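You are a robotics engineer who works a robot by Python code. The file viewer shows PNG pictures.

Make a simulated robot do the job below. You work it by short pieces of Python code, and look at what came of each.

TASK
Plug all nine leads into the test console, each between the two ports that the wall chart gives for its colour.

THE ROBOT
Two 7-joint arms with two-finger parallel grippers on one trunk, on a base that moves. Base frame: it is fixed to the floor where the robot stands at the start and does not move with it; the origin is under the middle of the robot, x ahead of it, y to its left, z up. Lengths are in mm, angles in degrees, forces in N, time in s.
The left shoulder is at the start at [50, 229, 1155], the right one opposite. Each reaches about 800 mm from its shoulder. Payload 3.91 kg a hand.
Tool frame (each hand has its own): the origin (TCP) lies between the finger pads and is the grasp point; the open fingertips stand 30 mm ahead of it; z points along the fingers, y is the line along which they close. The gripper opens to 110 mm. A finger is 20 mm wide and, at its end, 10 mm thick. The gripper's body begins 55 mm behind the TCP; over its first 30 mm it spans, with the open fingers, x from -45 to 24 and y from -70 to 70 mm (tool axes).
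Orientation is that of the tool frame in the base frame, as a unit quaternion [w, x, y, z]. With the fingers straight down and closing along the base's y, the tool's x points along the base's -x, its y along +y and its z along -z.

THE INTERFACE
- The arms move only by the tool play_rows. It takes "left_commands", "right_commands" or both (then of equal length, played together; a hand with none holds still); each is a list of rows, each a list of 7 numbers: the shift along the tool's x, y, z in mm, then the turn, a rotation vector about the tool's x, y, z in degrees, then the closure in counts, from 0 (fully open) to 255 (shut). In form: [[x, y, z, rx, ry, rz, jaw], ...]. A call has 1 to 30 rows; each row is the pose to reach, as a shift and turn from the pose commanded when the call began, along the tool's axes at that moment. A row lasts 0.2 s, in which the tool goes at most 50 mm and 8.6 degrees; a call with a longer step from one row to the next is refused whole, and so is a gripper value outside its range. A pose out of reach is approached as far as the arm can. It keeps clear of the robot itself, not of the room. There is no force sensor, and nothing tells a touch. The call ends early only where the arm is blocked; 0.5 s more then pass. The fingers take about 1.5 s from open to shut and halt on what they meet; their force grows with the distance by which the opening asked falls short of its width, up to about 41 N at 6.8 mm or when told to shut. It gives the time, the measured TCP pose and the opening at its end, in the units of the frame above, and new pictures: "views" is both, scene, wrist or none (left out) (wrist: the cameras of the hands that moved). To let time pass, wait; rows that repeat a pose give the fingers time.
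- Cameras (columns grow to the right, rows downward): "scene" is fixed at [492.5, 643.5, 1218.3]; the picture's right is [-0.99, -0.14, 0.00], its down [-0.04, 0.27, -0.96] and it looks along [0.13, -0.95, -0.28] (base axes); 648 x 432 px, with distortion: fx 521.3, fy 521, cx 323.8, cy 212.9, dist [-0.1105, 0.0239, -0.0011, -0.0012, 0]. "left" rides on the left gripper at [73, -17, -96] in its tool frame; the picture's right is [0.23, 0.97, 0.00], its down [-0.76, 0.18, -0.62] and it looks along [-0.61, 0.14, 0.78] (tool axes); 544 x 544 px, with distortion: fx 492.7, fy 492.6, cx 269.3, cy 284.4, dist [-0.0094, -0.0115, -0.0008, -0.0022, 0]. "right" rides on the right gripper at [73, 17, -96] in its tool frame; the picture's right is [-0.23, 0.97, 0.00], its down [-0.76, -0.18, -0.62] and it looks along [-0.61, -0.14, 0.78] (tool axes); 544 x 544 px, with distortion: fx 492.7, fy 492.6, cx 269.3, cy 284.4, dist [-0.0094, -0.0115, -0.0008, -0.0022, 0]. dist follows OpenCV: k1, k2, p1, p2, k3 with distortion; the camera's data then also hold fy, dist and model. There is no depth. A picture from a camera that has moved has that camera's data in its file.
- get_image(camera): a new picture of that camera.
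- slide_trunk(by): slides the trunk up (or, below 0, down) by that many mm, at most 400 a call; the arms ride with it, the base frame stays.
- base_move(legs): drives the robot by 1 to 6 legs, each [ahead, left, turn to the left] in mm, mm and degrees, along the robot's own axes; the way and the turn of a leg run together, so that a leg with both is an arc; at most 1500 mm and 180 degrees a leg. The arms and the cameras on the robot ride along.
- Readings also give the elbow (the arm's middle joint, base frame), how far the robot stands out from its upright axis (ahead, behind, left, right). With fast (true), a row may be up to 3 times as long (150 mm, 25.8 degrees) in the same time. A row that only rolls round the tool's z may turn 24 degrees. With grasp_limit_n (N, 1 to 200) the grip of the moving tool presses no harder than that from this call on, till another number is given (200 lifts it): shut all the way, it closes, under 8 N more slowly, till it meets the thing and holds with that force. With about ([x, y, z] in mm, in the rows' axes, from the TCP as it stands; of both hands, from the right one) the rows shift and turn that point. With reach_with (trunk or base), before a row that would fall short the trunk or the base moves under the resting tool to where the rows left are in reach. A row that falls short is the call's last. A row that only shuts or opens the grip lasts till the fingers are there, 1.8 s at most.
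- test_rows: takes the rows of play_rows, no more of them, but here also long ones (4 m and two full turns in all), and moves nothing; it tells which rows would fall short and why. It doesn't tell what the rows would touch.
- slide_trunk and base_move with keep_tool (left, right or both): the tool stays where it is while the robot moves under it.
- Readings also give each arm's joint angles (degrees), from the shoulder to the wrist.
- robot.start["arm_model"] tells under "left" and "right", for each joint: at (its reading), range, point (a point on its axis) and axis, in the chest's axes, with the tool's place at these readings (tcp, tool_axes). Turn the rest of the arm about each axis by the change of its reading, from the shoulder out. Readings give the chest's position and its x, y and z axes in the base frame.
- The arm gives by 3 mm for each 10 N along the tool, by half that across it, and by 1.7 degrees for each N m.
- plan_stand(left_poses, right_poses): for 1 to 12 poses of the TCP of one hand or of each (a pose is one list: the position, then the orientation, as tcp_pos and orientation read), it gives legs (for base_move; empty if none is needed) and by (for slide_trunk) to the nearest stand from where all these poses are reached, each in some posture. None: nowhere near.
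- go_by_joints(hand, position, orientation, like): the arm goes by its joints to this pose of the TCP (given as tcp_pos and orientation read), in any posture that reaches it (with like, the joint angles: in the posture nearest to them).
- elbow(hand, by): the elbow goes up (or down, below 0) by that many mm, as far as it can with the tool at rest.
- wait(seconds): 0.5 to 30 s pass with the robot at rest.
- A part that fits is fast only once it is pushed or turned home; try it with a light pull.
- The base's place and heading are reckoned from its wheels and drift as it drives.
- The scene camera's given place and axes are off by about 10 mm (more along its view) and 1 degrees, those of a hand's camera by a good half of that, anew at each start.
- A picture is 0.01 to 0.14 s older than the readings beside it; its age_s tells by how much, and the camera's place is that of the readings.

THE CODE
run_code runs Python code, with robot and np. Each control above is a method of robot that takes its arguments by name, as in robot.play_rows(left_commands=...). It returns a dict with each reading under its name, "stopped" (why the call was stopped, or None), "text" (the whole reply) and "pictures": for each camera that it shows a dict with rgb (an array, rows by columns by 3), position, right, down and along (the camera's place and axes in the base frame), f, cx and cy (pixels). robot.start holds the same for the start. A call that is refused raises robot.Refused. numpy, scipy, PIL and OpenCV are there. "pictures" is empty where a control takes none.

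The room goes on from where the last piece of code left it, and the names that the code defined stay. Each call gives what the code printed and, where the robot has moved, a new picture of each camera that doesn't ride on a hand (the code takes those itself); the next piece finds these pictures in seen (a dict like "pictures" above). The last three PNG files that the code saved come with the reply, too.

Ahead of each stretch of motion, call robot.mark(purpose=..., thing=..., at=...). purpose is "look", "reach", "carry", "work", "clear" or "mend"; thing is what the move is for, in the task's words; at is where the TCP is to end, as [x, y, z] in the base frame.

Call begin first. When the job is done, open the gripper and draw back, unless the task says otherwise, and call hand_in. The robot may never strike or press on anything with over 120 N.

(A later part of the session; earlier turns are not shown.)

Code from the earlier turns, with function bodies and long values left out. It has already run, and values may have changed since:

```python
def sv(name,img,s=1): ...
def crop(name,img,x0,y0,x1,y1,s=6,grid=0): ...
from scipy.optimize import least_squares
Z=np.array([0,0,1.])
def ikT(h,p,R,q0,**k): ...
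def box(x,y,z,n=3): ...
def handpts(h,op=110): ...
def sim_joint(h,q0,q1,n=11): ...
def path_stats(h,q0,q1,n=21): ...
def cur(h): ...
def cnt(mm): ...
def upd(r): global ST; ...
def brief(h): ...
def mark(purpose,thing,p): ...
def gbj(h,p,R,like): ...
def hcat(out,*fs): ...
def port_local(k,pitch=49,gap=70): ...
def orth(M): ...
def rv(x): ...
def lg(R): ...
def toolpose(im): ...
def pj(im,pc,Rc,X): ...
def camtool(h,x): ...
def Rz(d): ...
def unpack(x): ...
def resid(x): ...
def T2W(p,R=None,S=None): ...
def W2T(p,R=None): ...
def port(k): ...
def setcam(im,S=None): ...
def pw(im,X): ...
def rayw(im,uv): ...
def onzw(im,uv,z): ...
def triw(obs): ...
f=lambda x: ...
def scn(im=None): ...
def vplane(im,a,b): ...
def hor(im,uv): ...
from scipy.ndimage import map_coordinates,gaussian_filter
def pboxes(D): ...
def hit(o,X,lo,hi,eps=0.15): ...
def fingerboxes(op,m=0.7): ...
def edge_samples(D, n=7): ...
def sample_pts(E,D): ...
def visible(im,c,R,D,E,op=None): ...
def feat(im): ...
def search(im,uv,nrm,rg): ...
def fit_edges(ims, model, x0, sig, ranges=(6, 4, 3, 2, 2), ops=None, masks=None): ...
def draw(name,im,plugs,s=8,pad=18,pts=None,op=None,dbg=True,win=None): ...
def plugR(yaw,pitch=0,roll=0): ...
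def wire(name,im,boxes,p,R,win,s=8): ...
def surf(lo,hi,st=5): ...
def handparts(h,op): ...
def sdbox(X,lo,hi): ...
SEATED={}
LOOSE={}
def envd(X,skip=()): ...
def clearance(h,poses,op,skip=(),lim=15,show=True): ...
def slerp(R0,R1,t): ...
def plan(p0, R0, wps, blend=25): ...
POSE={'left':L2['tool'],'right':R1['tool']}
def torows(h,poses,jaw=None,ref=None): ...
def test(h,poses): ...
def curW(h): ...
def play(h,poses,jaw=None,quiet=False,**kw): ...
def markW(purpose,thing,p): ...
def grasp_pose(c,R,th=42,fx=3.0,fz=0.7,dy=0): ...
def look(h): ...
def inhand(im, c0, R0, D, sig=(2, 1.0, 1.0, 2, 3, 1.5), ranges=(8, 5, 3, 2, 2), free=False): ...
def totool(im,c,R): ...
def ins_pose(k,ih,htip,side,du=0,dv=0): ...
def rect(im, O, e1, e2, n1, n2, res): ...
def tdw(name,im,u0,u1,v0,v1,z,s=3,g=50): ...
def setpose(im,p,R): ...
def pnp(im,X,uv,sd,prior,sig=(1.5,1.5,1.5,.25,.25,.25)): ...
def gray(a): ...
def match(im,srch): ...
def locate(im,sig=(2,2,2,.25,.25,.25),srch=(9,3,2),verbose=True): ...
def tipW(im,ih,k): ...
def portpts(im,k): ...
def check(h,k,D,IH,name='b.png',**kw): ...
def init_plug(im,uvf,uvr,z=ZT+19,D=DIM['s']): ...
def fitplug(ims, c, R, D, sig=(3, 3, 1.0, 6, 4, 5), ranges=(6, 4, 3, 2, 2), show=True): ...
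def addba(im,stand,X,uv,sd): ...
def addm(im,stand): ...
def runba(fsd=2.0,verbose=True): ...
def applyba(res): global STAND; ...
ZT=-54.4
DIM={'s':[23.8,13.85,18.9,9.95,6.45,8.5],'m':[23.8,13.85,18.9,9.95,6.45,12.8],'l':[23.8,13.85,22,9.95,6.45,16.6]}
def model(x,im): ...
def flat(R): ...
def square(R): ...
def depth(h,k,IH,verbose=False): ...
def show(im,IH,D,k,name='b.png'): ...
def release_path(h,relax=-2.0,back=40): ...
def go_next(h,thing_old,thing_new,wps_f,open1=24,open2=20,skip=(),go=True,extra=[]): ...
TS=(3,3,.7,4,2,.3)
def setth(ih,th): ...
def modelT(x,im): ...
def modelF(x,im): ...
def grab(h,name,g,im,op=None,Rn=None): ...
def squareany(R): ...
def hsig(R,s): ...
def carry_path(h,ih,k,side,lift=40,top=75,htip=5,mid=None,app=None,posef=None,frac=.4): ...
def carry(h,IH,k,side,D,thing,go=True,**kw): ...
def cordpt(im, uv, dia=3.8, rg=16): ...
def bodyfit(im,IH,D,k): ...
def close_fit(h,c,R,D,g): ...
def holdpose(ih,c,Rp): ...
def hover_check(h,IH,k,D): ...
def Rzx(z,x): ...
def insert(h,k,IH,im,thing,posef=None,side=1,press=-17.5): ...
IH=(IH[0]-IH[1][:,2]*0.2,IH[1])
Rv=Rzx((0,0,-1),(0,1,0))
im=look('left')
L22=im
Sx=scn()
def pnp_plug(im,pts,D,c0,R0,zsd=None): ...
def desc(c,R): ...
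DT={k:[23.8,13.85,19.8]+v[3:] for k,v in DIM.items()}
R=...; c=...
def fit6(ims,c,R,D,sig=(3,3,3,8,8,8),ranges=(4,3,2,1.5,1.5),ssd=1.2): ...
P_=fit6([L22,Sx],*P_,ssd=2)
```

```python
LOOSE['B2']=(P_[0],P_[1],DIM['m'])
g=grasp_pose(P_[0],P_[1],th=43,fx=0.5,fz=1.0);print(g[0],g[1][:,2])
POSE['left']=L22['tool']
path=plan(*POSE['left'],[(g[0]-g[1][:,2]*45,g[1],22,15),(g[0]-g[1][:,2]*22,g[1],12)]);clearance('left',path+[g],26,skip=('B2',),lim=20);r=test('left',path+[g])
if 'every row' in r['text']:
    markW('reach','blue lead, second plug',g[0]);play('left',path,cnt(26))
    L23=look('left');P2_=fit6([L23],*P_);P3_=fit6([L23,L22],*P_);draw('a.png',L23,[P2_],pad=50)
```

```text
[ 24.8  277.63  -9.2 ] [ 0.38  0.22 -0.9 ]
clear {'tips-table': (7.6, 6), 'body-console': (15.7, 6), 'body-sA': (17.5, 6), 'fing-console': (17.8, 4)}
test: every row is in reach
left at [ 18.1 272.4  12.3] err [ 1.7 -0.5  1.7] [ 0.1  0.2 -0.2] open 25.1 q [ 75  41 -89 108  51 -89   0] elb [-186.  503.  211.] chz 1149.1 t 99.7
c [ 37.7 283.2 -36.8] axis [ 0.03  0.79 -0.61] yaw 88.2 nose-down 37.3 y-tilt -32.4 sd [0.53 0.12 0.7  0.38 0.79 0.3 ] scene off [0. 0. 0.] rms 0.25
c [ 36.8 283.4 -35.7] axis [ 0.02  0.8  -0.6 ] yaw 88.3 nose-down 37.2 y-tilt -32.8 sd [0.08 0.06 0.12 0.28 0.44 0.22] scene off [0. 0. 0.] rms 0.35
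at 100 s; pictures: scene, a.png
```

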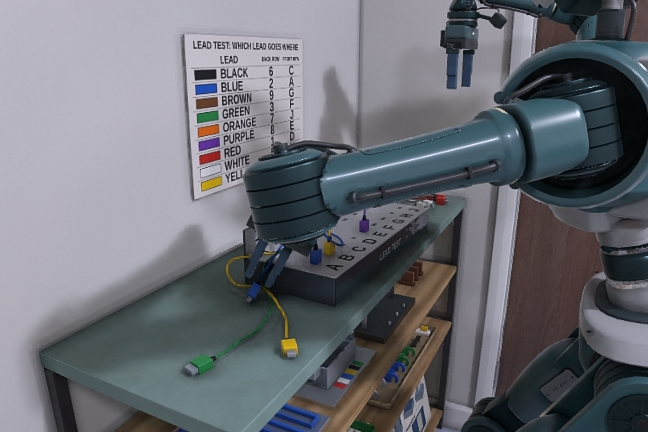

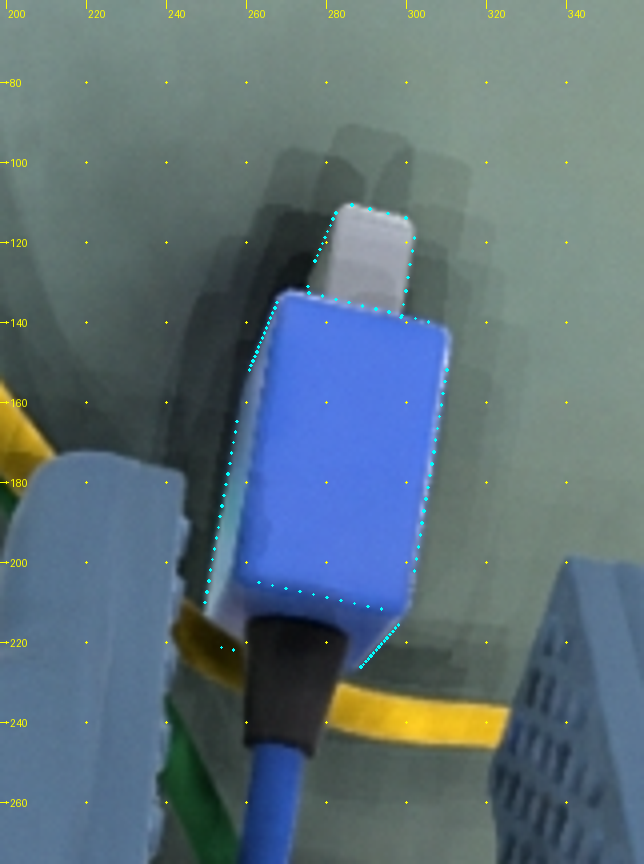

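```python
POSE['left']=L23['tool'];c,R=P3_[0]*0.7+P2_[0]*0.3,P3_[1]
g=grasp_pose(c,R,th=43,fx=0.5,fz=1.0)
play('left',plan(*POSE['left'],[(g[0]-g[1][:,2]*14,g[1],9,3),(*g,8)]),quiet=True)
im,IH=close_fit('left',c,R,DIM['m'],g);sv('a.png',im['rgb']);locate(im)
```

```text
left at [ 25.  277.   -9.1] err [-0.3 -0.5 -0.4] [-0.3 -0.1  0.3] open 12.5 q [ 73  40 -90 106  49 -87  -1] elb [-189.  500.  202.] chz 1149.1 t 101.5
nominal [-1.07  0.05 30.32]
inhand corr [ 2.72  0.    0.79  0.02 -1.5  -0.12] sd [0.4  0.15 0.8  0.42 0.98 0.4 ] rms 0.31 | centre [ 1.36  0.05 31.77] tip [16.78  0.1  47.46] theta 44.5
no console features
at 102 s; pictures: scene, b.png, a.png
```

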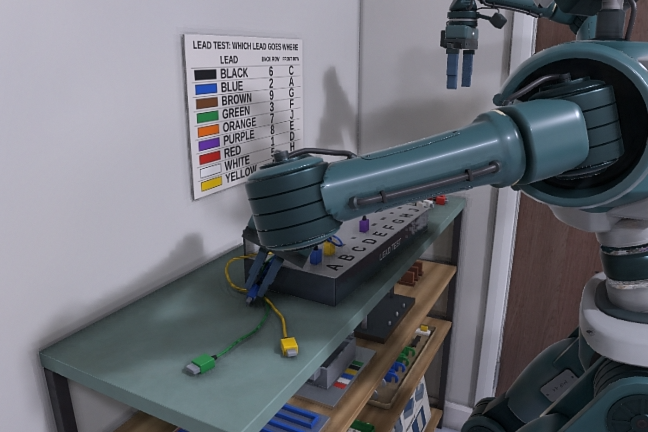

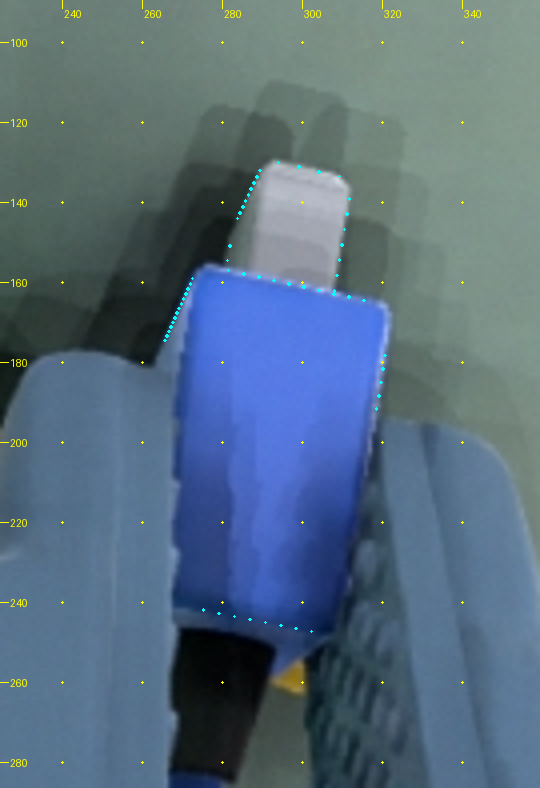

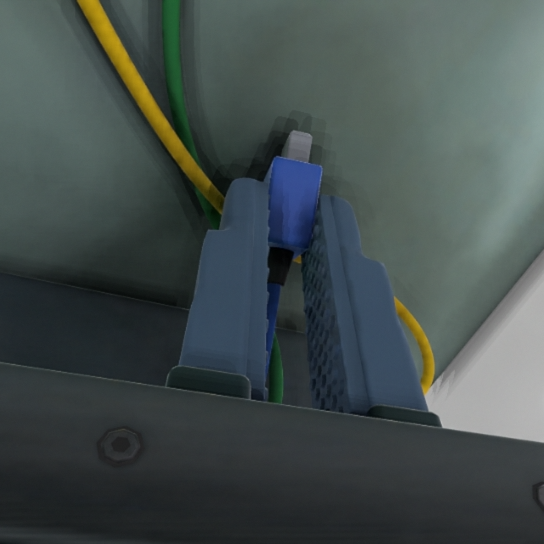

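```python
LOOSE.pop('B2');IH=setth((IH[0]+IH[1][:,2]*0.3,IH[1]),44)
POSE['left']=curW('left')
im,ih=carry('left',IH,'2',1,DIM['m'],'blue lead, second plug',lift=70,htip=16,top=45,frac=.6)
```

```text
clear {'tips-console': (7.3, 14), 'body-plate': (8.0, 14)}
test: every row is in reach
left at [ 34.  166.6  62. ] err [-1.1 -1.6  0.2] [-0.1  0.2 -0.2] open 12.5 q [ 65  39 -66  88 104 -66 -51] elb [-194.  495.  172.] chz 1148.6 t 104.7
locate [-0.14  0.82 -0.37  0.13 -0.2   0.14] sd [0.25 0.37 0.26 0.08 0.12 0.07] pC:0.8 gE:0.3 gF:0.2 pG:0.6 pH:0.5 pJ:0.3 g2:0.1 g3:0.2
inhand corr [-0.01  0.1  -0.39 -0.03 -0.36 -0.42] sd [0.34 0.14 0.68 0.42 0.98 0.4 ] rms 0.24 | centre [ 1.29 -0.05 31.81] tip [16.67  0.11 47.54] theta 44.4
tip [-1.31 -1.   16.28] refit [-1.25 -1.25 16.3 ]
at 105 s; pictures: scene, b.png, a.png
```

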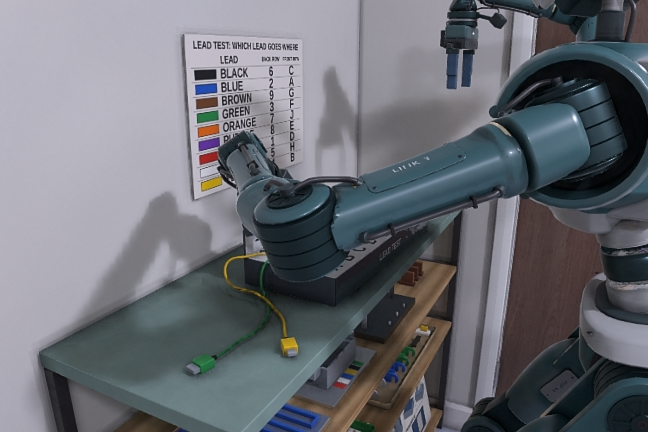

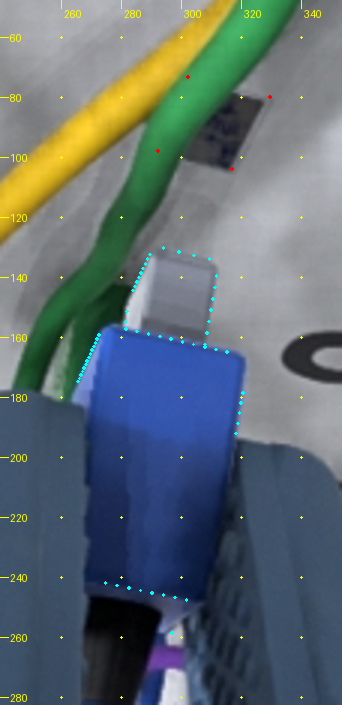

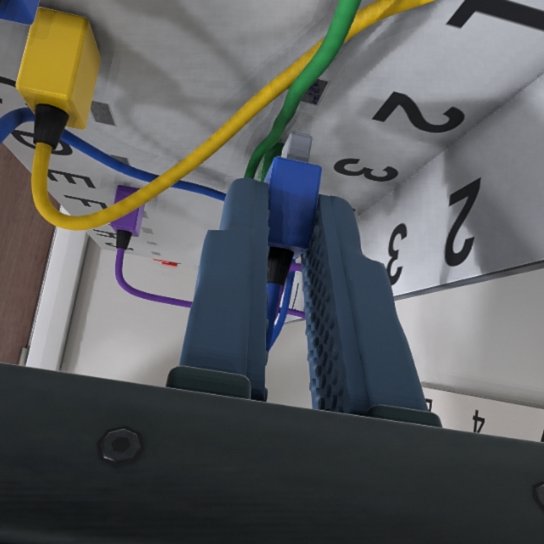

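```python
POSE['left']=im['tool']
f=lambda du,dv,z: ins_pose('2',IH,z,1,du,dv)
path=plan(*POSE['left'],[(*f(7,2,9),8,4),(*f(6,3,1.8),6,2),(*f(-19,3,1.8),9,0),(*f(0,0,3),10)])
clearance('left',path,13)
markW('work','blue lead, second plug, sweep the green cord off port 2',path[-1][0])
play('left',path);im,ih=hover_check('left',IH,'2',DIM['m'])
```

```text
clear {}
left at [ 33.9 168.7  48.3] err [-1.1  0.6 -0.5] [ 0.2  0.2 -0.1] open 12.5 q [ 63  39 -67  87 103 -65 -53] elb [-195.  491.  171.] chz 1150.7 t 107.2
locate [-0.22 -0.26  0.06  0.05 -0.21  0.08] sd [0.26 0.45 0.28 0.08 0.15 0.08] pC:0.7 pD:0.4 gF:0.3 pH:0.4 pJ:0.2 g2:0.4
inhand corr [ 0.05  0.14 -0.32 -0.12 -0.99 -0.28] sd [0.35 0.14 0.71 0.42 0.96 0.43] rms 0.32 | centre [ 1.38 -0.09 31.81] tip [16.93  0.02 47.37] theta 45.0
tip [-0.5   0.36  3.02] refit [-0.53  0.42  2.97]
at 107 s; pictures: scene, b.png, a.png
```

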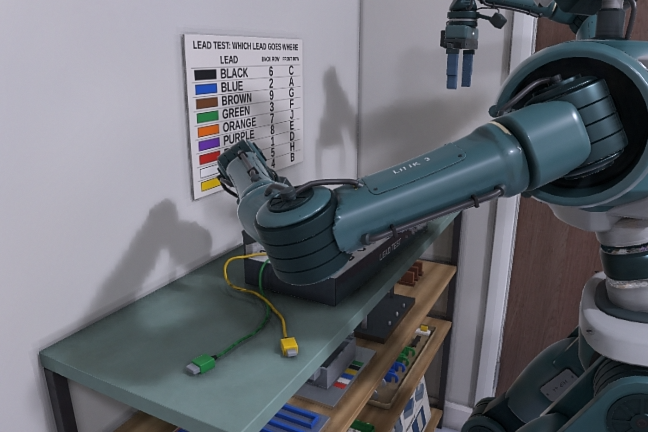

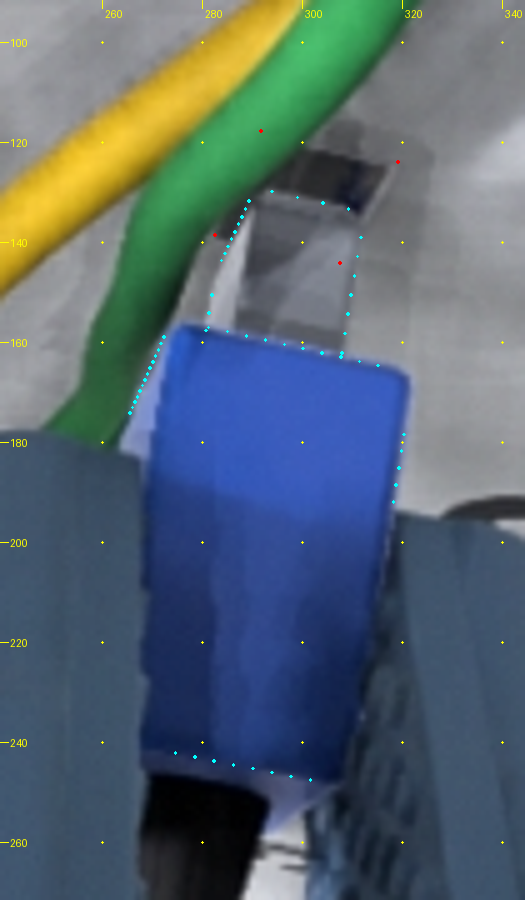

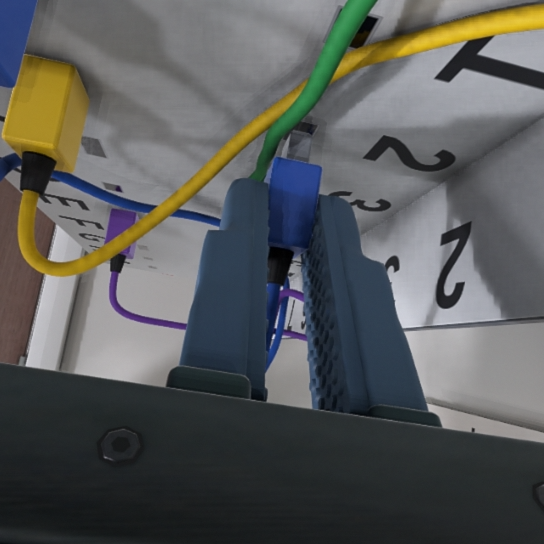

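```python
for uv in[(310,95),(297,110),(284,122),(273,135),(268,148),(263,163)]:
    X,w=cordpt(im,uv,4.3); print(uv,w,X-port('2'),'| at z=2.2:',onzw(im,uv,2.2)-port('2'),'z=6',onzw(im,uv,6)-port('2'))
```

```text
(310, 95) 18.0 [-3.27 29.41  4.83] | at z=2.2: [-2.65 24.93  2.2 ] z=6 [-3.69 31.48  6.  ]
(297, 110) 16.5 [-4.16 18.56  3.61] | at z=2.2: [-4.1  16.21  2.2 ] z=6 [-5.05 23.27  6.  ]
(284, 122) 16.0 [-6.38 13.9   5.39] | at z=2.2: [-6.1   7.99  2.2 ] z=6 [-6.93 15.52  6.  ]
(273, 135) 14.5 [-7.65  0.1   3.07] | at z=2.2: [-7.67 -1.63  2.2 ] z=6 [-8.42  6.47  6.  ]
(268, 148) 12.5 [ -6.39 -22.73  -2.64] | at z=2.2: [ -7.64 -11.6    2.2 ] z=6 [-8.39 -2.92  6.  ]
(263, 163) 10.5 [ -5.21 -54.45  -9.76] | at z=2.2: [ -7.36 -24.72   2.2 ] z=6 [ -8.12 -15.28   6.  ]
at 107 s; pictures: none, as the robot has not moved
```

```python
POSE['left']=im['tool']
path=plan(*POSE['left'],[(*f(4,16,1.6),8,4),(*f(-38,20,1.6),10,0),(*f(-8,2,3),12,4),(*f(0,0,3),8)])
clearance('left',path,13)
markW('work','blue lead, second plug, sweep the green cord off port 2',path[-1][0])
play('left',path);im,ih=hover_check('left',IH,'2',DIM['m'])
```

```text
clear {'fing-sA': (8.1, 5), 'tips-sA': (10.0, 5), 'tips-sB': (11.6, 5)}
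left at [ 35.7 167.9  48.4] err [ 0.6 -0.2 -0.4] [-0.2  0.4  0.1] open 12.5 q [ 64  39 -67  87 104 -65 -53] elb [-195.  494.  170.] chz 1150.3 t 109.7
locate [-0.08 -0.16  0.34  0.11 -0.15  0.06] sd [0.28 0.48 0.3  0.09 0.16 0.08] pC:0.6 gF:0.3 pH:0.2 pJ:0.3 g2:0.2
inhand corr [ 0.1  -0.02 -0.45 -0.13 -0.98 -0.31] sd [0.36 0.16 0.74 0.44 0.97 0.44] rms 0.34 | centre [ 1.32  0.06 31.94] tip [16.87  0.18 47.5 ] theta 45.0
tip [ 0.03 -0.4   2.45] refit [ 0.16 -0.48  2.36]
at 110 s; pictures: scene, b.png, a.png
```

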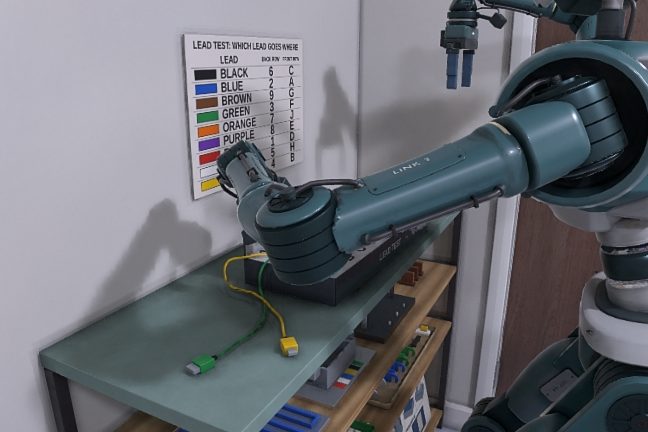

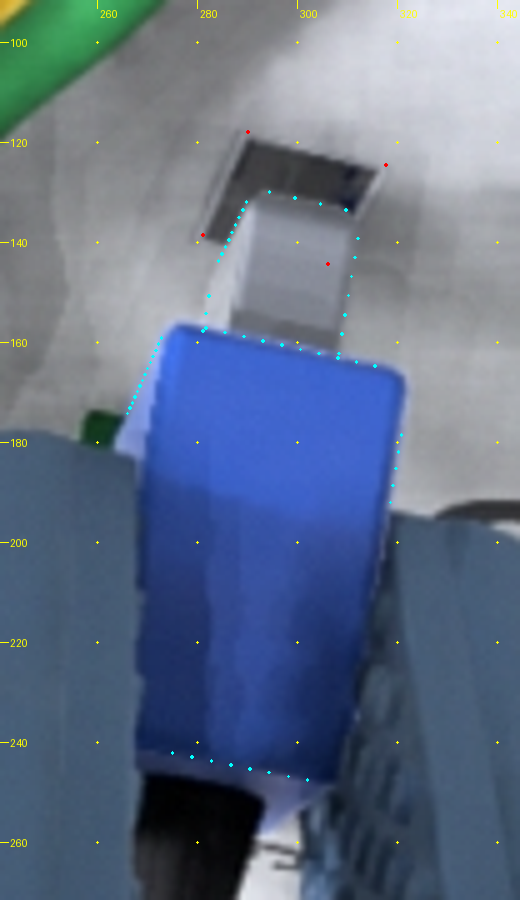

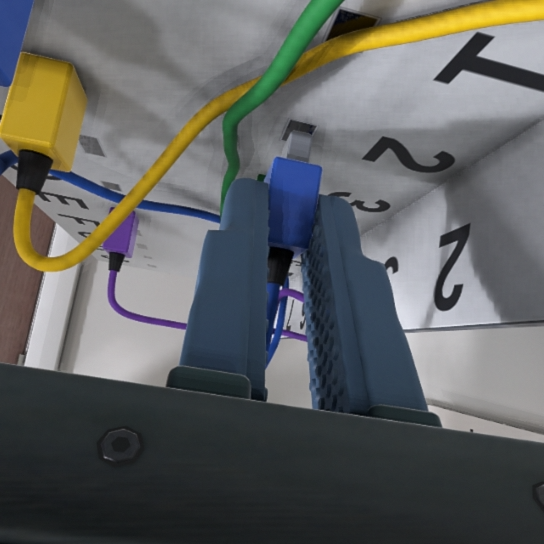

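```python
ok,im=insert('left','2',IH,im,'blue lead, second plug')
Sx=scn();tdw('b.png',Sx,-150,160,220,560,ZT+7,2.2,20)
```

```text
tip [-0.02 -0.36 -2.97] cmd [-0. -0. -5.] nfeat 4 open 12.5
  tip [ -0.08  -0.71 -10.19] cmd [ -0.   -0.  -17.5] nfeat 3 open 12.5
  tip [ -0.16  -0.53 -10.1 ] cmd [-0.   -0.   -8.19] nfeat 4 open 12.5
HOLDS
at 112 s; pictures: scene, b.png
```

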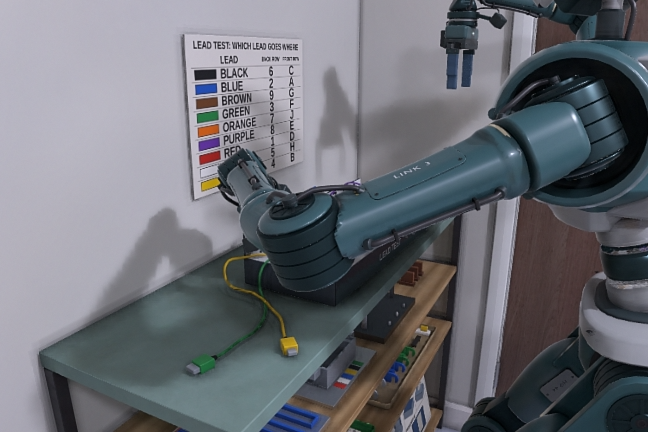

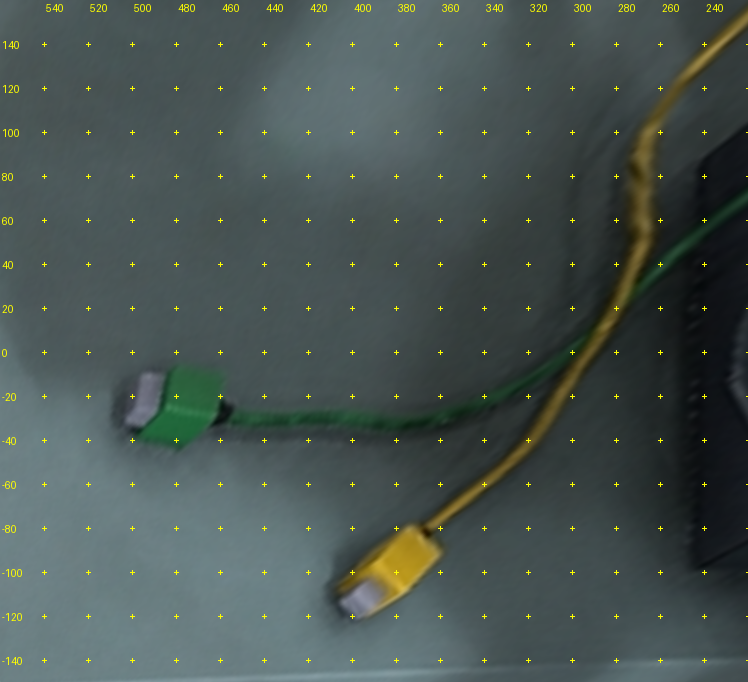

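```python
SEATED['2']='blue'
def wide(R): # plug frame with z = the face that is up (for grasp_pose)
    a=R[:,0];w=Z-a*(a@Z);w/=np.linalg.norm(w);return np.array([a,np.cross(w,a),w]).T
LOOSE.update(G2=(np.array([-24,482,-47.8]),plugR(80,0,90),DT['l']),Y2=(np.array([-102,385,-47.8]),plugR(130,0,90),DT['m']))
g=grasp_pose(LOOSE['Y2'][0],plugR(130),th=43,fx=1,fz=3)
ok=go_next('left','blue lead, second plug','yellow lead, second plug',lambda b,R:[(b+[-25,55,55],slerp(R,g[1],.35),40,50),(g[0]+[5,-10,95],g[1],35,20),(g[0]+[0,0,45],g[1],16)],open1=22,open2=36,skip=('2','Y2'),extra=[g])
im=look('left');sv('a.png',im['rgb']);crop('b.png',scn()['rgb'],220,170,440,320,5)
```

```text
clear {'tips-table': (2.3, 17)}
test: every row is in reach
left at [-86.7 370.1  20.4] err [ 1.9  1.1 -0.3] [-0.2  0.1 -0.2] open 35.7 q [  99   33 -127   94  102 -105    5] elb [-158.  468.  307.] chz 1149.7 t 117.5
at 117 s; pictures: scene, a.png, b.png
```

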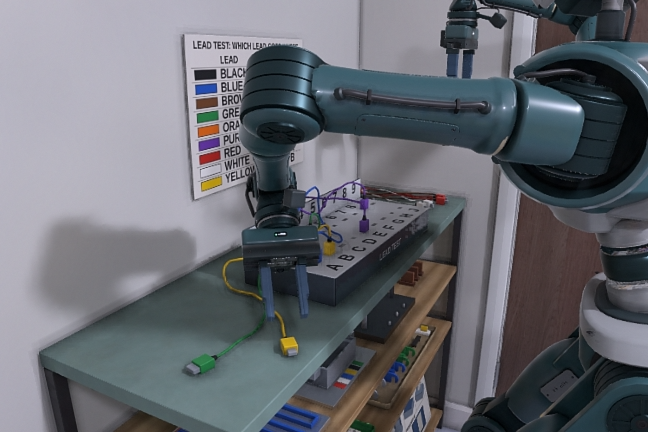

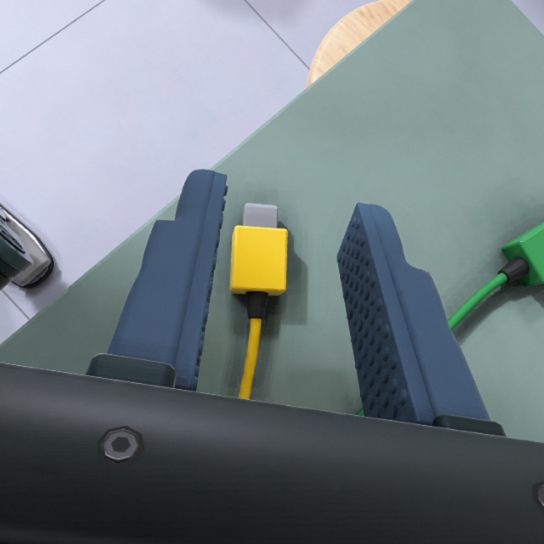

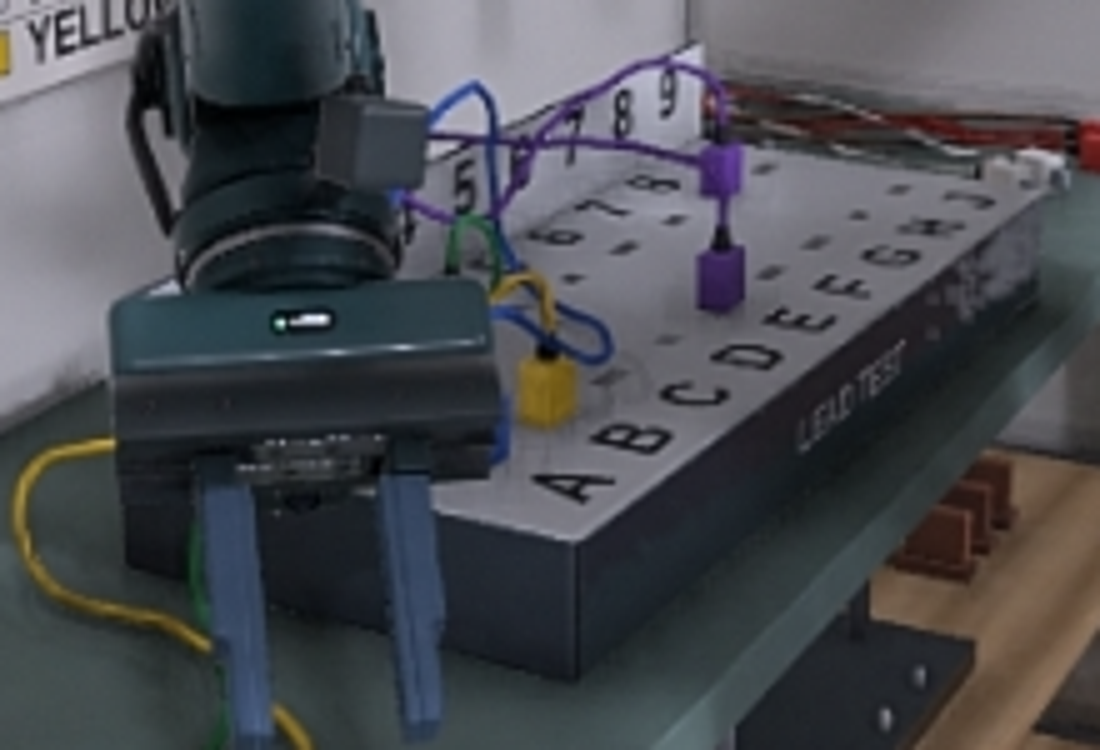

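```python
DW={k:[23.8,19.8,12.9,9.95,v[5],6.0] for k,v in DIM.items()}
L24=im
c,y=init_plug(L24,(260,227),(258,289),z=-41.3);c[2]=-47.8
LOOSE['Y2']=fitplug([L24],c,plugR(y),DW['m'],sig=TS);draw('a.png',L24,[LOOSE['Y2']],pad=20)
LOOSE['Y2']=(LOOSE['Y2'][0],flat(LOOSE['Y2'][1]),DW['m'])
g=grasp_pose(*LOOSE['Y2'][:2],th=43,fx=1,fz=3)
im,IH=grab('left','Y2',g,L24,op=30)
```

```text
init len 23.4
plug [-99.31 382.89 -47.8 ] yaw 137.0 nose-down -0.0 y-axis tilt -0.1 sd [0.08 0.15 0.5  0.4  0.76 0.28] rms 0.34
clear {'tips-table': (2.3, 3)}
left at [-84.3 368.6 -25.6] err [-0.3  0.  -1.3] [ 0.1 -0.1  0. ] open 18.6 q [  94   30 -128   86  104 -101    8] elb [-148.  454.  281.] chz 1148.1 t 119.4
nominal [-2.88  0.05 31.31]
inhand corr [ 0.36 -0.   -0.04 -0.05 -0.42  0.01] sd [0.23 0.14 0.58 0.48 0.64 0.45] rms 0.35 | centre [-2.66  0.05 31.61] tip [12.46  0.05 47.58] theta 43.4
at 119 s; pictures: scene, a.png, b.png
```

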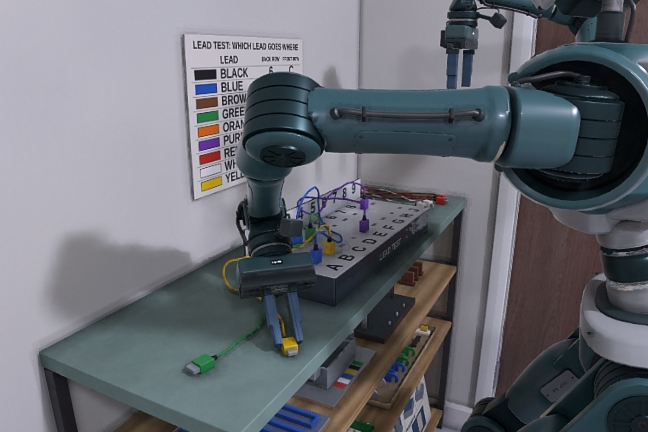

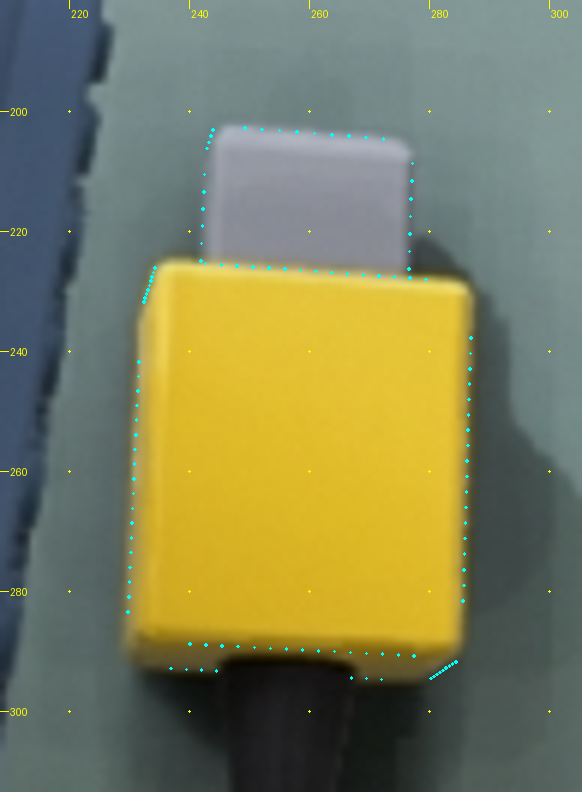

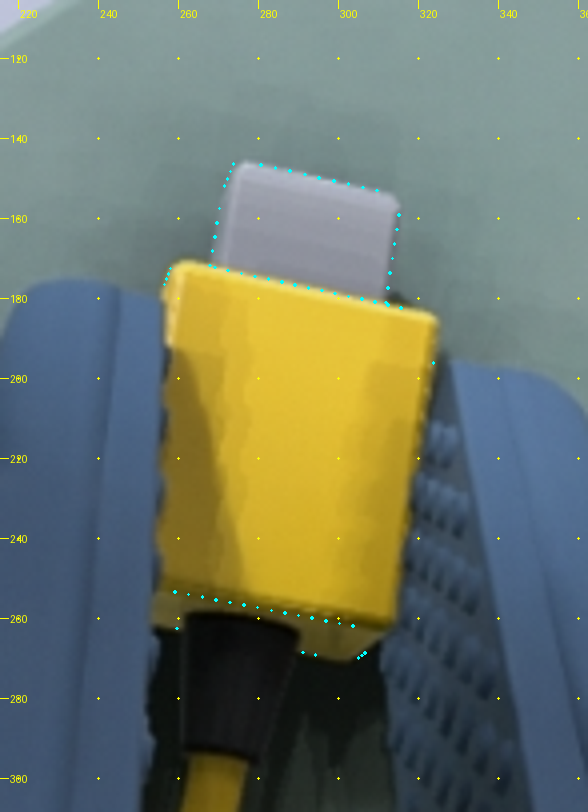

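```python
def ins_pose(k,ih,htip,side,du=0,dv=0):
    w=np.array([0,side,0.]) if np.isscalar(side) else np.array([side[0],side[1],0.]); a=np.array([0,0,-1.])
    Rt=np.array([a,np.cross(w,a),w]).T@ih[1].T; c=port(k)+[du,dv,htip+22]; return c-Rt@ih[0],Rt
LOOSE.pop('Y2');IH=(IH[0]+IH[1][:,2]*0.3,IH[1]);POSE['left']=curW('left')
p,R=POSE['left'];Rv=Rzx((0.05,0,-1),(-1,0,0));via=np.array([20,62,160.])
path=plan(p,R,[(p+[0,0,50],R,18,25),(np.array([-50,280,160.]),slerp(R,Rv,.45),35,70),(via,Rv,30)])
fin=[ins_pose('4',IH,z,(-1,0)) for z in(60,5,-10)]
clearance('left',path+fin,19);r=test('left',path+fin)
if 'every row' in r['text']:
    markW('carry','yellow lead, second plug, to port 4',fin[1][0]);play('left',path)
    im=look('left');locate(im);sv('a.png',im['rgb'],2);crop('b.png',scn()['rgb'],150,120,440,390,3)
```

```text
clear {'tips-console': (4.5, 17)}
test: every row is in reach
left at [ 20.4  58.8 161.2] err [ 0.4 -3.2  1.2] [0.4 0.3 0.1] open 18.6 q [ 112    5 -108   75  113  -81   65] elb [-132.  318.  385.] chz 1149.5 t 122.9
locate [-0.16  1.19  0.2  -0.02 -0.02 -0.06] sd [0.63 0.54 0.32 0.16 0.22 0.08] p1:0.2 g2:0.0 g4:0.4 p4:0.1 g5:0.1 p5:0.1 g6:0.1 p6:0.1
at 123 s; pictures: scene, a.png, b.png
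```

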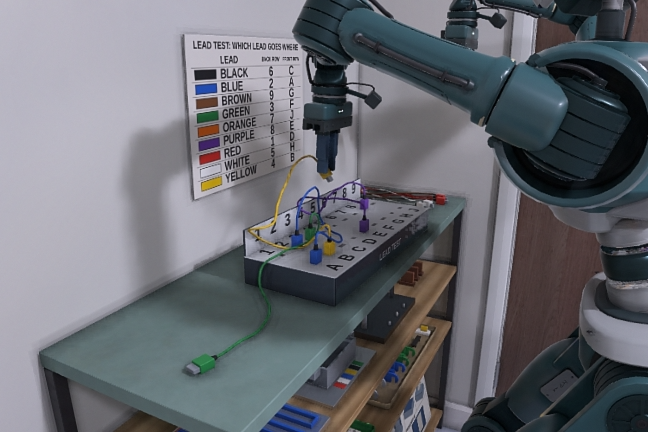

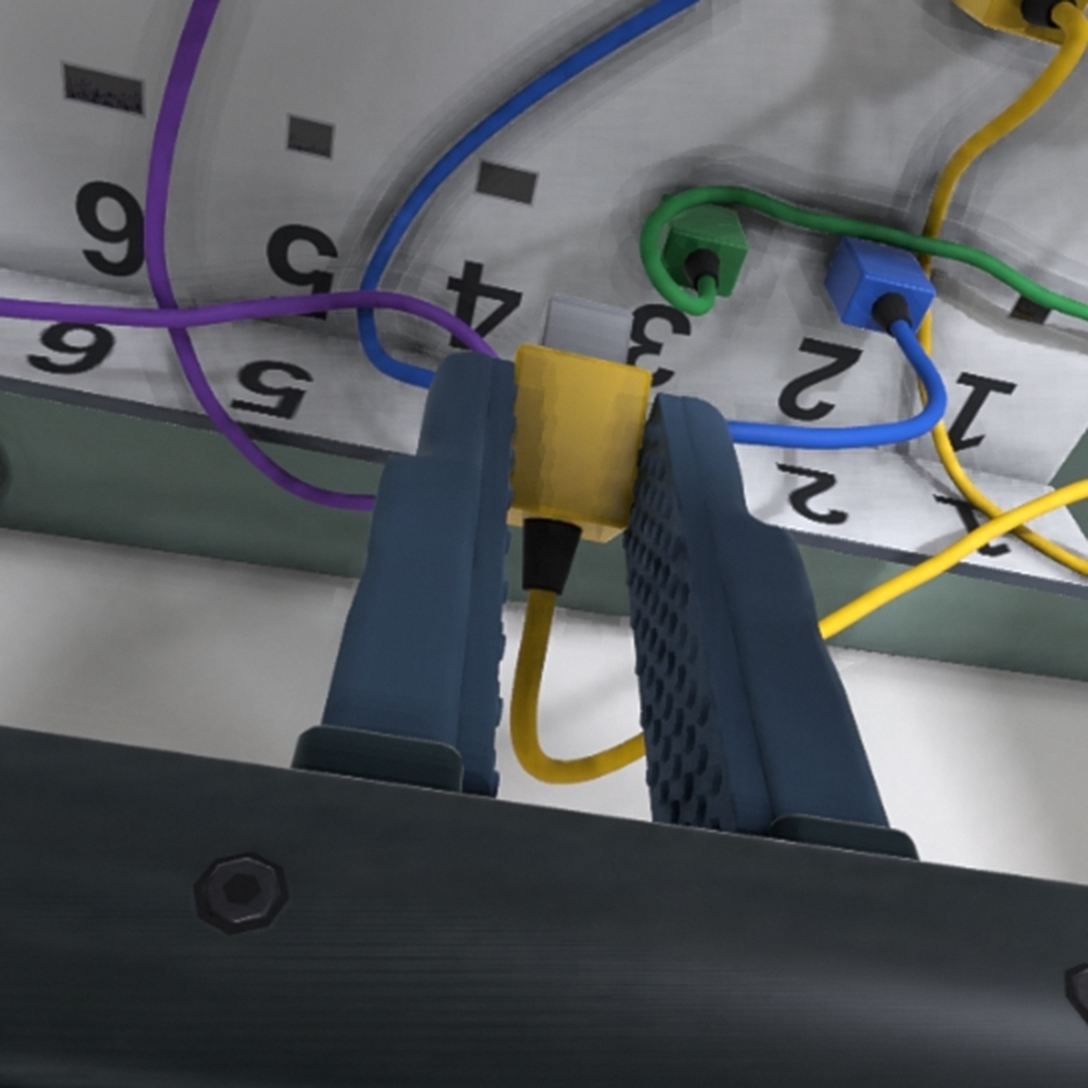

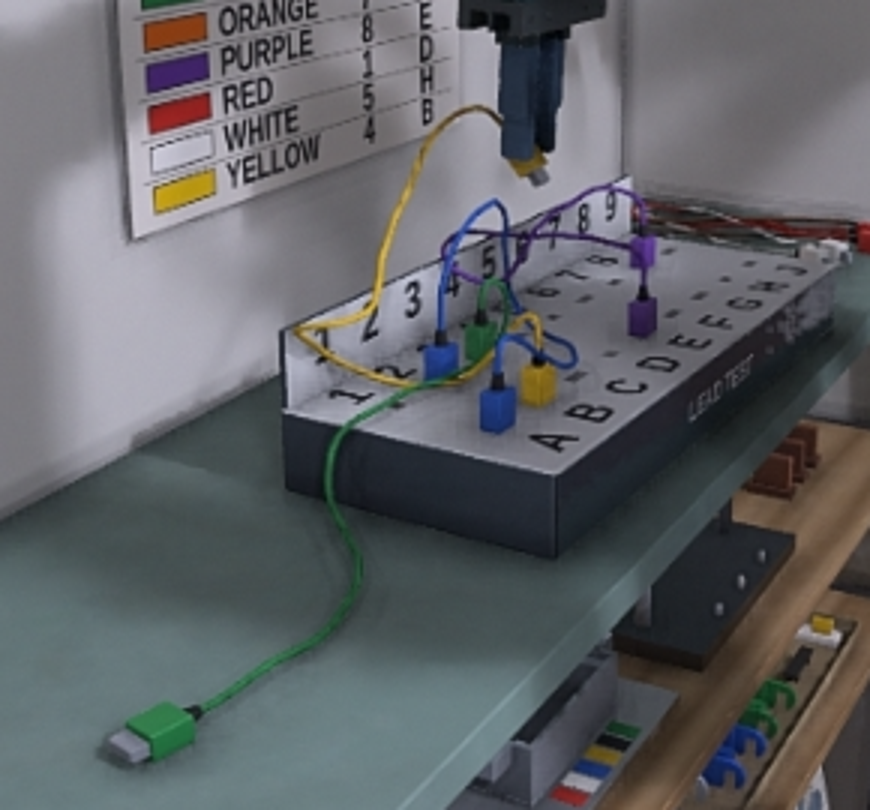

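```python
def chroma(rgb): a=rgb.astype(float)+12; return a/a.sum(-1,keepdims=True)
def cordtri(im,uvs,im2,zr=(2,130)):
    C2=chroma(im2['rgb'])-1/3
    for uv in uvs:
        ch=chroma(im['rgb'][uv[1]-1:uv[1]+2,uv[0]-1:uv[0]+2].reshape(-1,3).mean(0))-1/3;ch/=np.linalg.norm(ch)
        zs=np.arange(*zr,1.0);X=np.array([onzw(im,uv,z) for z in zs]);q=pw(im2,X)
        v=np.stack([map_coordinates(C2[...,k],[q[:,1],q[:,0]],order=1) for k in range(3)],1);a=v@ch;s=a-1.5*np.linalg.norm(v-a[:,None]*ch,axis=1)
        pk=[i for i in range(1,len(s)-1) if s[i]>=s[i-1] and s[i]>s[i+1] and s[i]>0.03];pk.sort(key=lambda i:-s[i])
        Xw,w=cordpt(im,uv,4.3)
        print(uv,'by width',Xw.round(),'| cands',[(X[i].round().tolist(),round(s[i],2)) for i in pk[:3]])
L25=im;Sx=scn()
cordtri(L25,[(330,8),(290,32),(255,55),(225,82),(200,112),(184,145),(190,180),(380,216),(430,218),(150,151),(200,150),(230,163),(90,40),(78,110),(323,120)],Sx)
```

```text
(330, 8) by width [-10.  75.  -0.] | cands [([-12.0, 74.0, 12.0], np.float64(0.13))]
(290, 32) by width [ 3. 60.  1.] | cands [([2.0, 60.0, 8.0], np.float64(0.14))]
(255, 55) by width [ 24.  47. -21.] | cands []
(225, 82) by width [ 38.  34. -12.] | cands []
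(200, 112) by width [56. 24. -9.] | cands [([48.0, 25.0, 10.0], np.float64(0.15))]
(184, 145) by width [46. 23. 53.] | cands [([40.0, 24.0, 63.0], np.float64(0.11)), ([50.0, 22.0, 43.0], np.float64(0.09)), ([45.0, 23.0, 54.0], np.float64(0.09))]
(190, 180) by width [75. 26. 29.] | cands [([56.0, 28.0, 62.0], np.float64(0.12)), ([74.0, 26.0, 31.0], np.float64(0.08)), ([78.0, 26.0, 25.0], np.float64(0.08))]
(380, 216) by width [ 42. 106.  84.] | cands [([41.0, 105.0, 86.0], np.float64(0.2)), ([48.0, 110.0, 73.0], np.float64(0.18)), ([33.0, 100.0, 99.0], np.float64(0.18))]
(430, 218) by width [ 40. 128.  80.] | cands [([35.0, 123.0, 89.0], np.float64(0.18)), ([37.0, 124.0, 87.0], np.float64(0.18)), ([30.0, 119.0, 98.0], np.float64(0.16))]
(150, 151) by width [51.  9. 55.] | cands [([49.0, 10.0, 58.0], np.float64(0.13)), ([59.0, 7.0, 39.0], np.float64(0.11)), ([56.0, 8.0, 44.0], np.float64(0.1))]
(200, 150) by width [71. 28.  5.] | cands [([39.0, 31.0, 66.0], np.float64(0.12)), ([54.0, 29.0, 38.0], np.float64(0.09)), ([44.0, 30.0, 57.0], np.float64(0.06))]
(230, 163) by width [45. 43. 62.] | cands [([41.0, 44.0, 69.0], np.float64(0.09))]
(90, 40) by width [ 13. -17.  49.] | cands [([10.0, -15.0, 57.0], np.float64(0.1)), ([-3.0, -3.0, 97.0], np.float64(0.09))]
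(78, 110) by width [ 36. -19.  62.] | cands [([27.0, -12.0, 81.0], np.float64(0.1)), ([39.0, -21.0, 54.0], np.float64(0.1))]
(323, 120) by width [31. 83. 28.] | cands [([36.0, 86.0, 13.0], np.float64(0.14)), ([38.0, 86.0, 10.0], np.float64(0.14))]
at 123 s; pictures: none, as the robot has not moved
```

```python
POSE['left']=L25['tool'];FR=(-1,0)
f=lambda du,dv,z: ins_pose('4',IH,z,FR,du,dv)
path=plan(*POSE['left'],[(*f(-42,3,70),25,30),(*f(-30,5,22),18,15),(*f(6,4,13),12,5),(*f(6,2,1.8),6,2),(*f(-24,-4,1.8),9,0),(*f(0,0,3),10)])
clearance('left',path,19);r=test('left',path)
if 'every row' in r['text']:
    play('left',path);im,ih=hover_check('left',IH,'4',DW['m'])
```

```text
clear {'tips-s3': (15.0, 9)}
test: every row is in reach
left at [11.  49.6 46.6] err [-0.7  0.5  0.5] [-0.3 -0.5 -0. ] open 18.6 q [ 111   -3 -128  103   56  -63  122] elb [-134.  280.  377.] chz 1149.2 t 126.9
locate [-0.47  0.07  0.04  0.   -0.02  0.06] sd [1.61 0.45 0.8  0.25 0.23 0.23] g5:0.4 p5:0.2
inhand corr [-0.38 -0.15 -0.04  0.    0.96  0.  ] sd [0.26 0.16 0.67 0.49 0.79 0.45] rms 0.43 | centre [-2.73  0.2  31.15] tip [12.12  0.19 47.38] theta 42.5
tip [-0.83  0.34  3.62] refit [-0.43  0.49  4.01]
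at 127 s; pictures: scene, b.png, a.png
```

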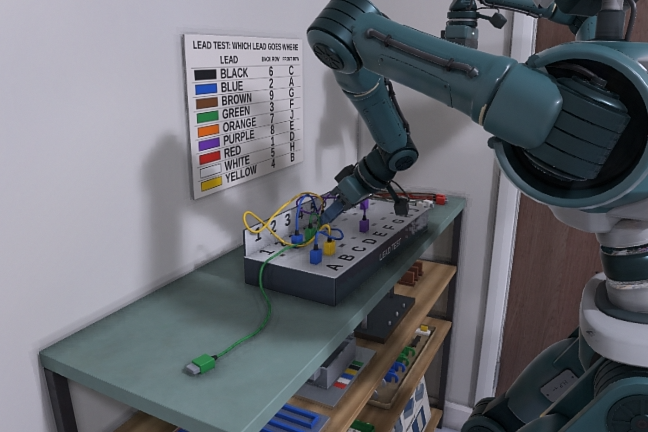

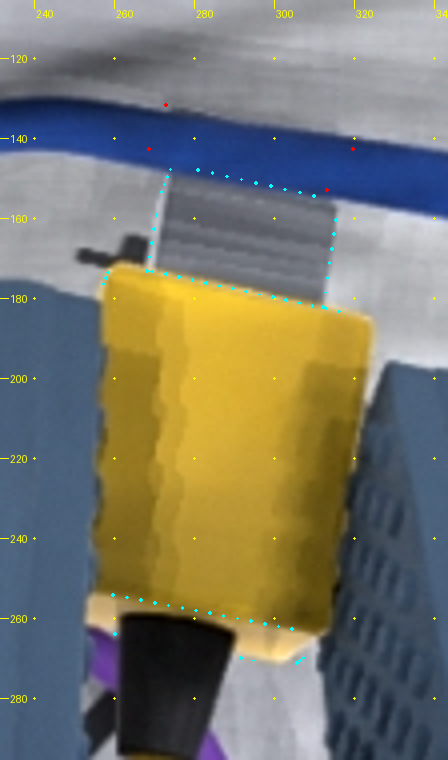

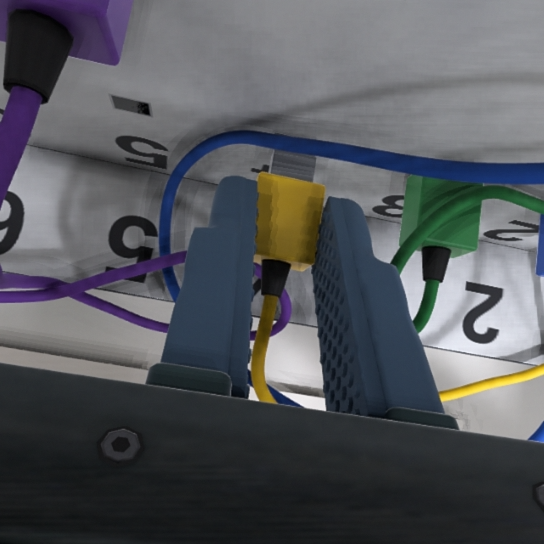

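```python
L26=im;Sx=scn()
def cordw(im,uv,n,rg=20):
    n=np.array(n,float);n/=np.linalg.norm(n);ts=np.arange(-rg,rg+.01,.25);F=im['rgb'].astype(float);tg=np.array([-n[1],n[0]])
    v=np.mean([np.stack([map_coordinates(F[...,k],[uv[1]+ts*n[1]+j*tg[1],uv[0]+ts*n[0]+j*tg[0]],order=1) for k in range(3)],1) for j in(-1,0,1)],0)
    g=gaussian_filter(np.linalg.norm(v[2:]-v[:-2],axis=1),2);t=ts[1:-1];m=len(t)//2
    i=g[:m-8].argmax();j=m+8+g[m+8:].argmax();return t[j]-t[i],np.array(uv)+n*(t[i]+t[j])/2
w,c=cordw(L26,(268,305),(1,.15),11);pt,Rt=L26['tool'];Xb=pt+Rt@(IH[0]-26*IH[1][:,0]);db=(Xb-L26['pc'])@L26['Rc'][:,2];dia=w*db/492.7;print('yellow width',w,'dist',db,'dia',dia)
for uv,n in[((215,143),(.45,1)),((245,137),(0,1)),((265,140),(-.15,1)),((335,151),(-.2,1)),((370,159),(-.2,1)),((480,174),(0,1))]:
    w,c=cordw(L26,uv,n,13);r=rayw(L26,c);print(uv,w,L26['pc']+r*(dia*492.7/w)/(r@L26['Rc'][:,2])-port('4'))
cordtri(L26,[(215,143),(245,137),(295,144),(335,151),(370,159)],Sx,(1,30))
crop('a.png',Sx['rgb'],285,195,375,270,10,10)
```

```text
yellow width 15.5 dist 142.0352756243355 dia 4.4683311795762135
(215, 143) 13.0 [ 21.77 -24.19  -3.88]
(245, 137) 13.75 [ 11.13 -14.59  -3.41]
(265, 140) 14.5 [ 2.38 -8.64 -0.01]
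(335, 151) 16.25 [-15.75   9.54   6.75]
(370, 159) 17.25 [-24.26  17.11  10.27]
(480, 174) 21.0 [-48.46  34.1   19.36]
(215, 143) by width [60. 25. -5.] | cands []
(245, 137) by width [49. 35. -5.] | cands []
(295, 144) by width [29. 49.  4.] | cands [([12.0, 46.0, 11.0], np.float64(0.06))]
(335, 151) by width [20. 59.  6.] | cands [([28.0, 61.0, 3.0], np.float64(0.2)), ([6.0, 56.0, 13.0], np.float64(0.12))]
(370, 159) by width [13. 67.  9.] | cands [([21.0, 69.0, 6.0], np.float64(0.21)), ([-0.0, 63.0, 16.0], np.float64(0.14))]
at 127 s; pictures: a.png
```

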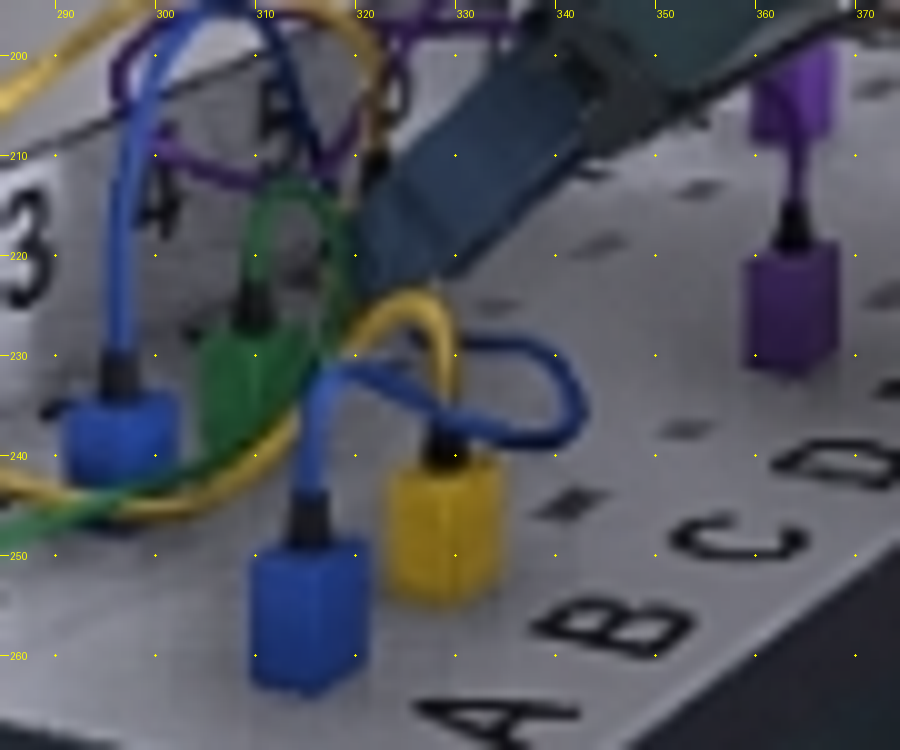

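```python
_loc=locate
def locate(im,sig=(.9,.9,.9,.15,.15,.15),srch=(5,3,2),verbose=True): return _loc(im,sig,srch,verbose)
locate(L26);IH=((IH[0]+ih[0])/2,slerp(IH[1],ih[1],.4));print(tipW(L26,IH,'4'))
ok,im=insert('left','4',IH,L26,'yellow lead, second plug',side=FR);sv('a.png',im['rgb'])
```

```text
locate [-0.15  0.04 -0.07  0.   -0.01  0.02] sd [0.79 0.27 0.41 0.15 0.14 0.14] g5:0.5 p5:0.2
[-0.36  0.37  3.7 ]
  tip [-0.18 -0.16 -2.85] cmd [ 0. -0. -5.] nfeat 2 open 18.6
  tip [  0.74  -0.23 -10.45] cmd [  0.   -0.  -17.5] nfeat 2 open 18.6
  tip [ -0.07  -0.2  -10.07] cmd [ 0.   -0.   -8.45] nfeat 2 open 18.6
HOLDS
at 130 s; pictures: scene, a.png
```

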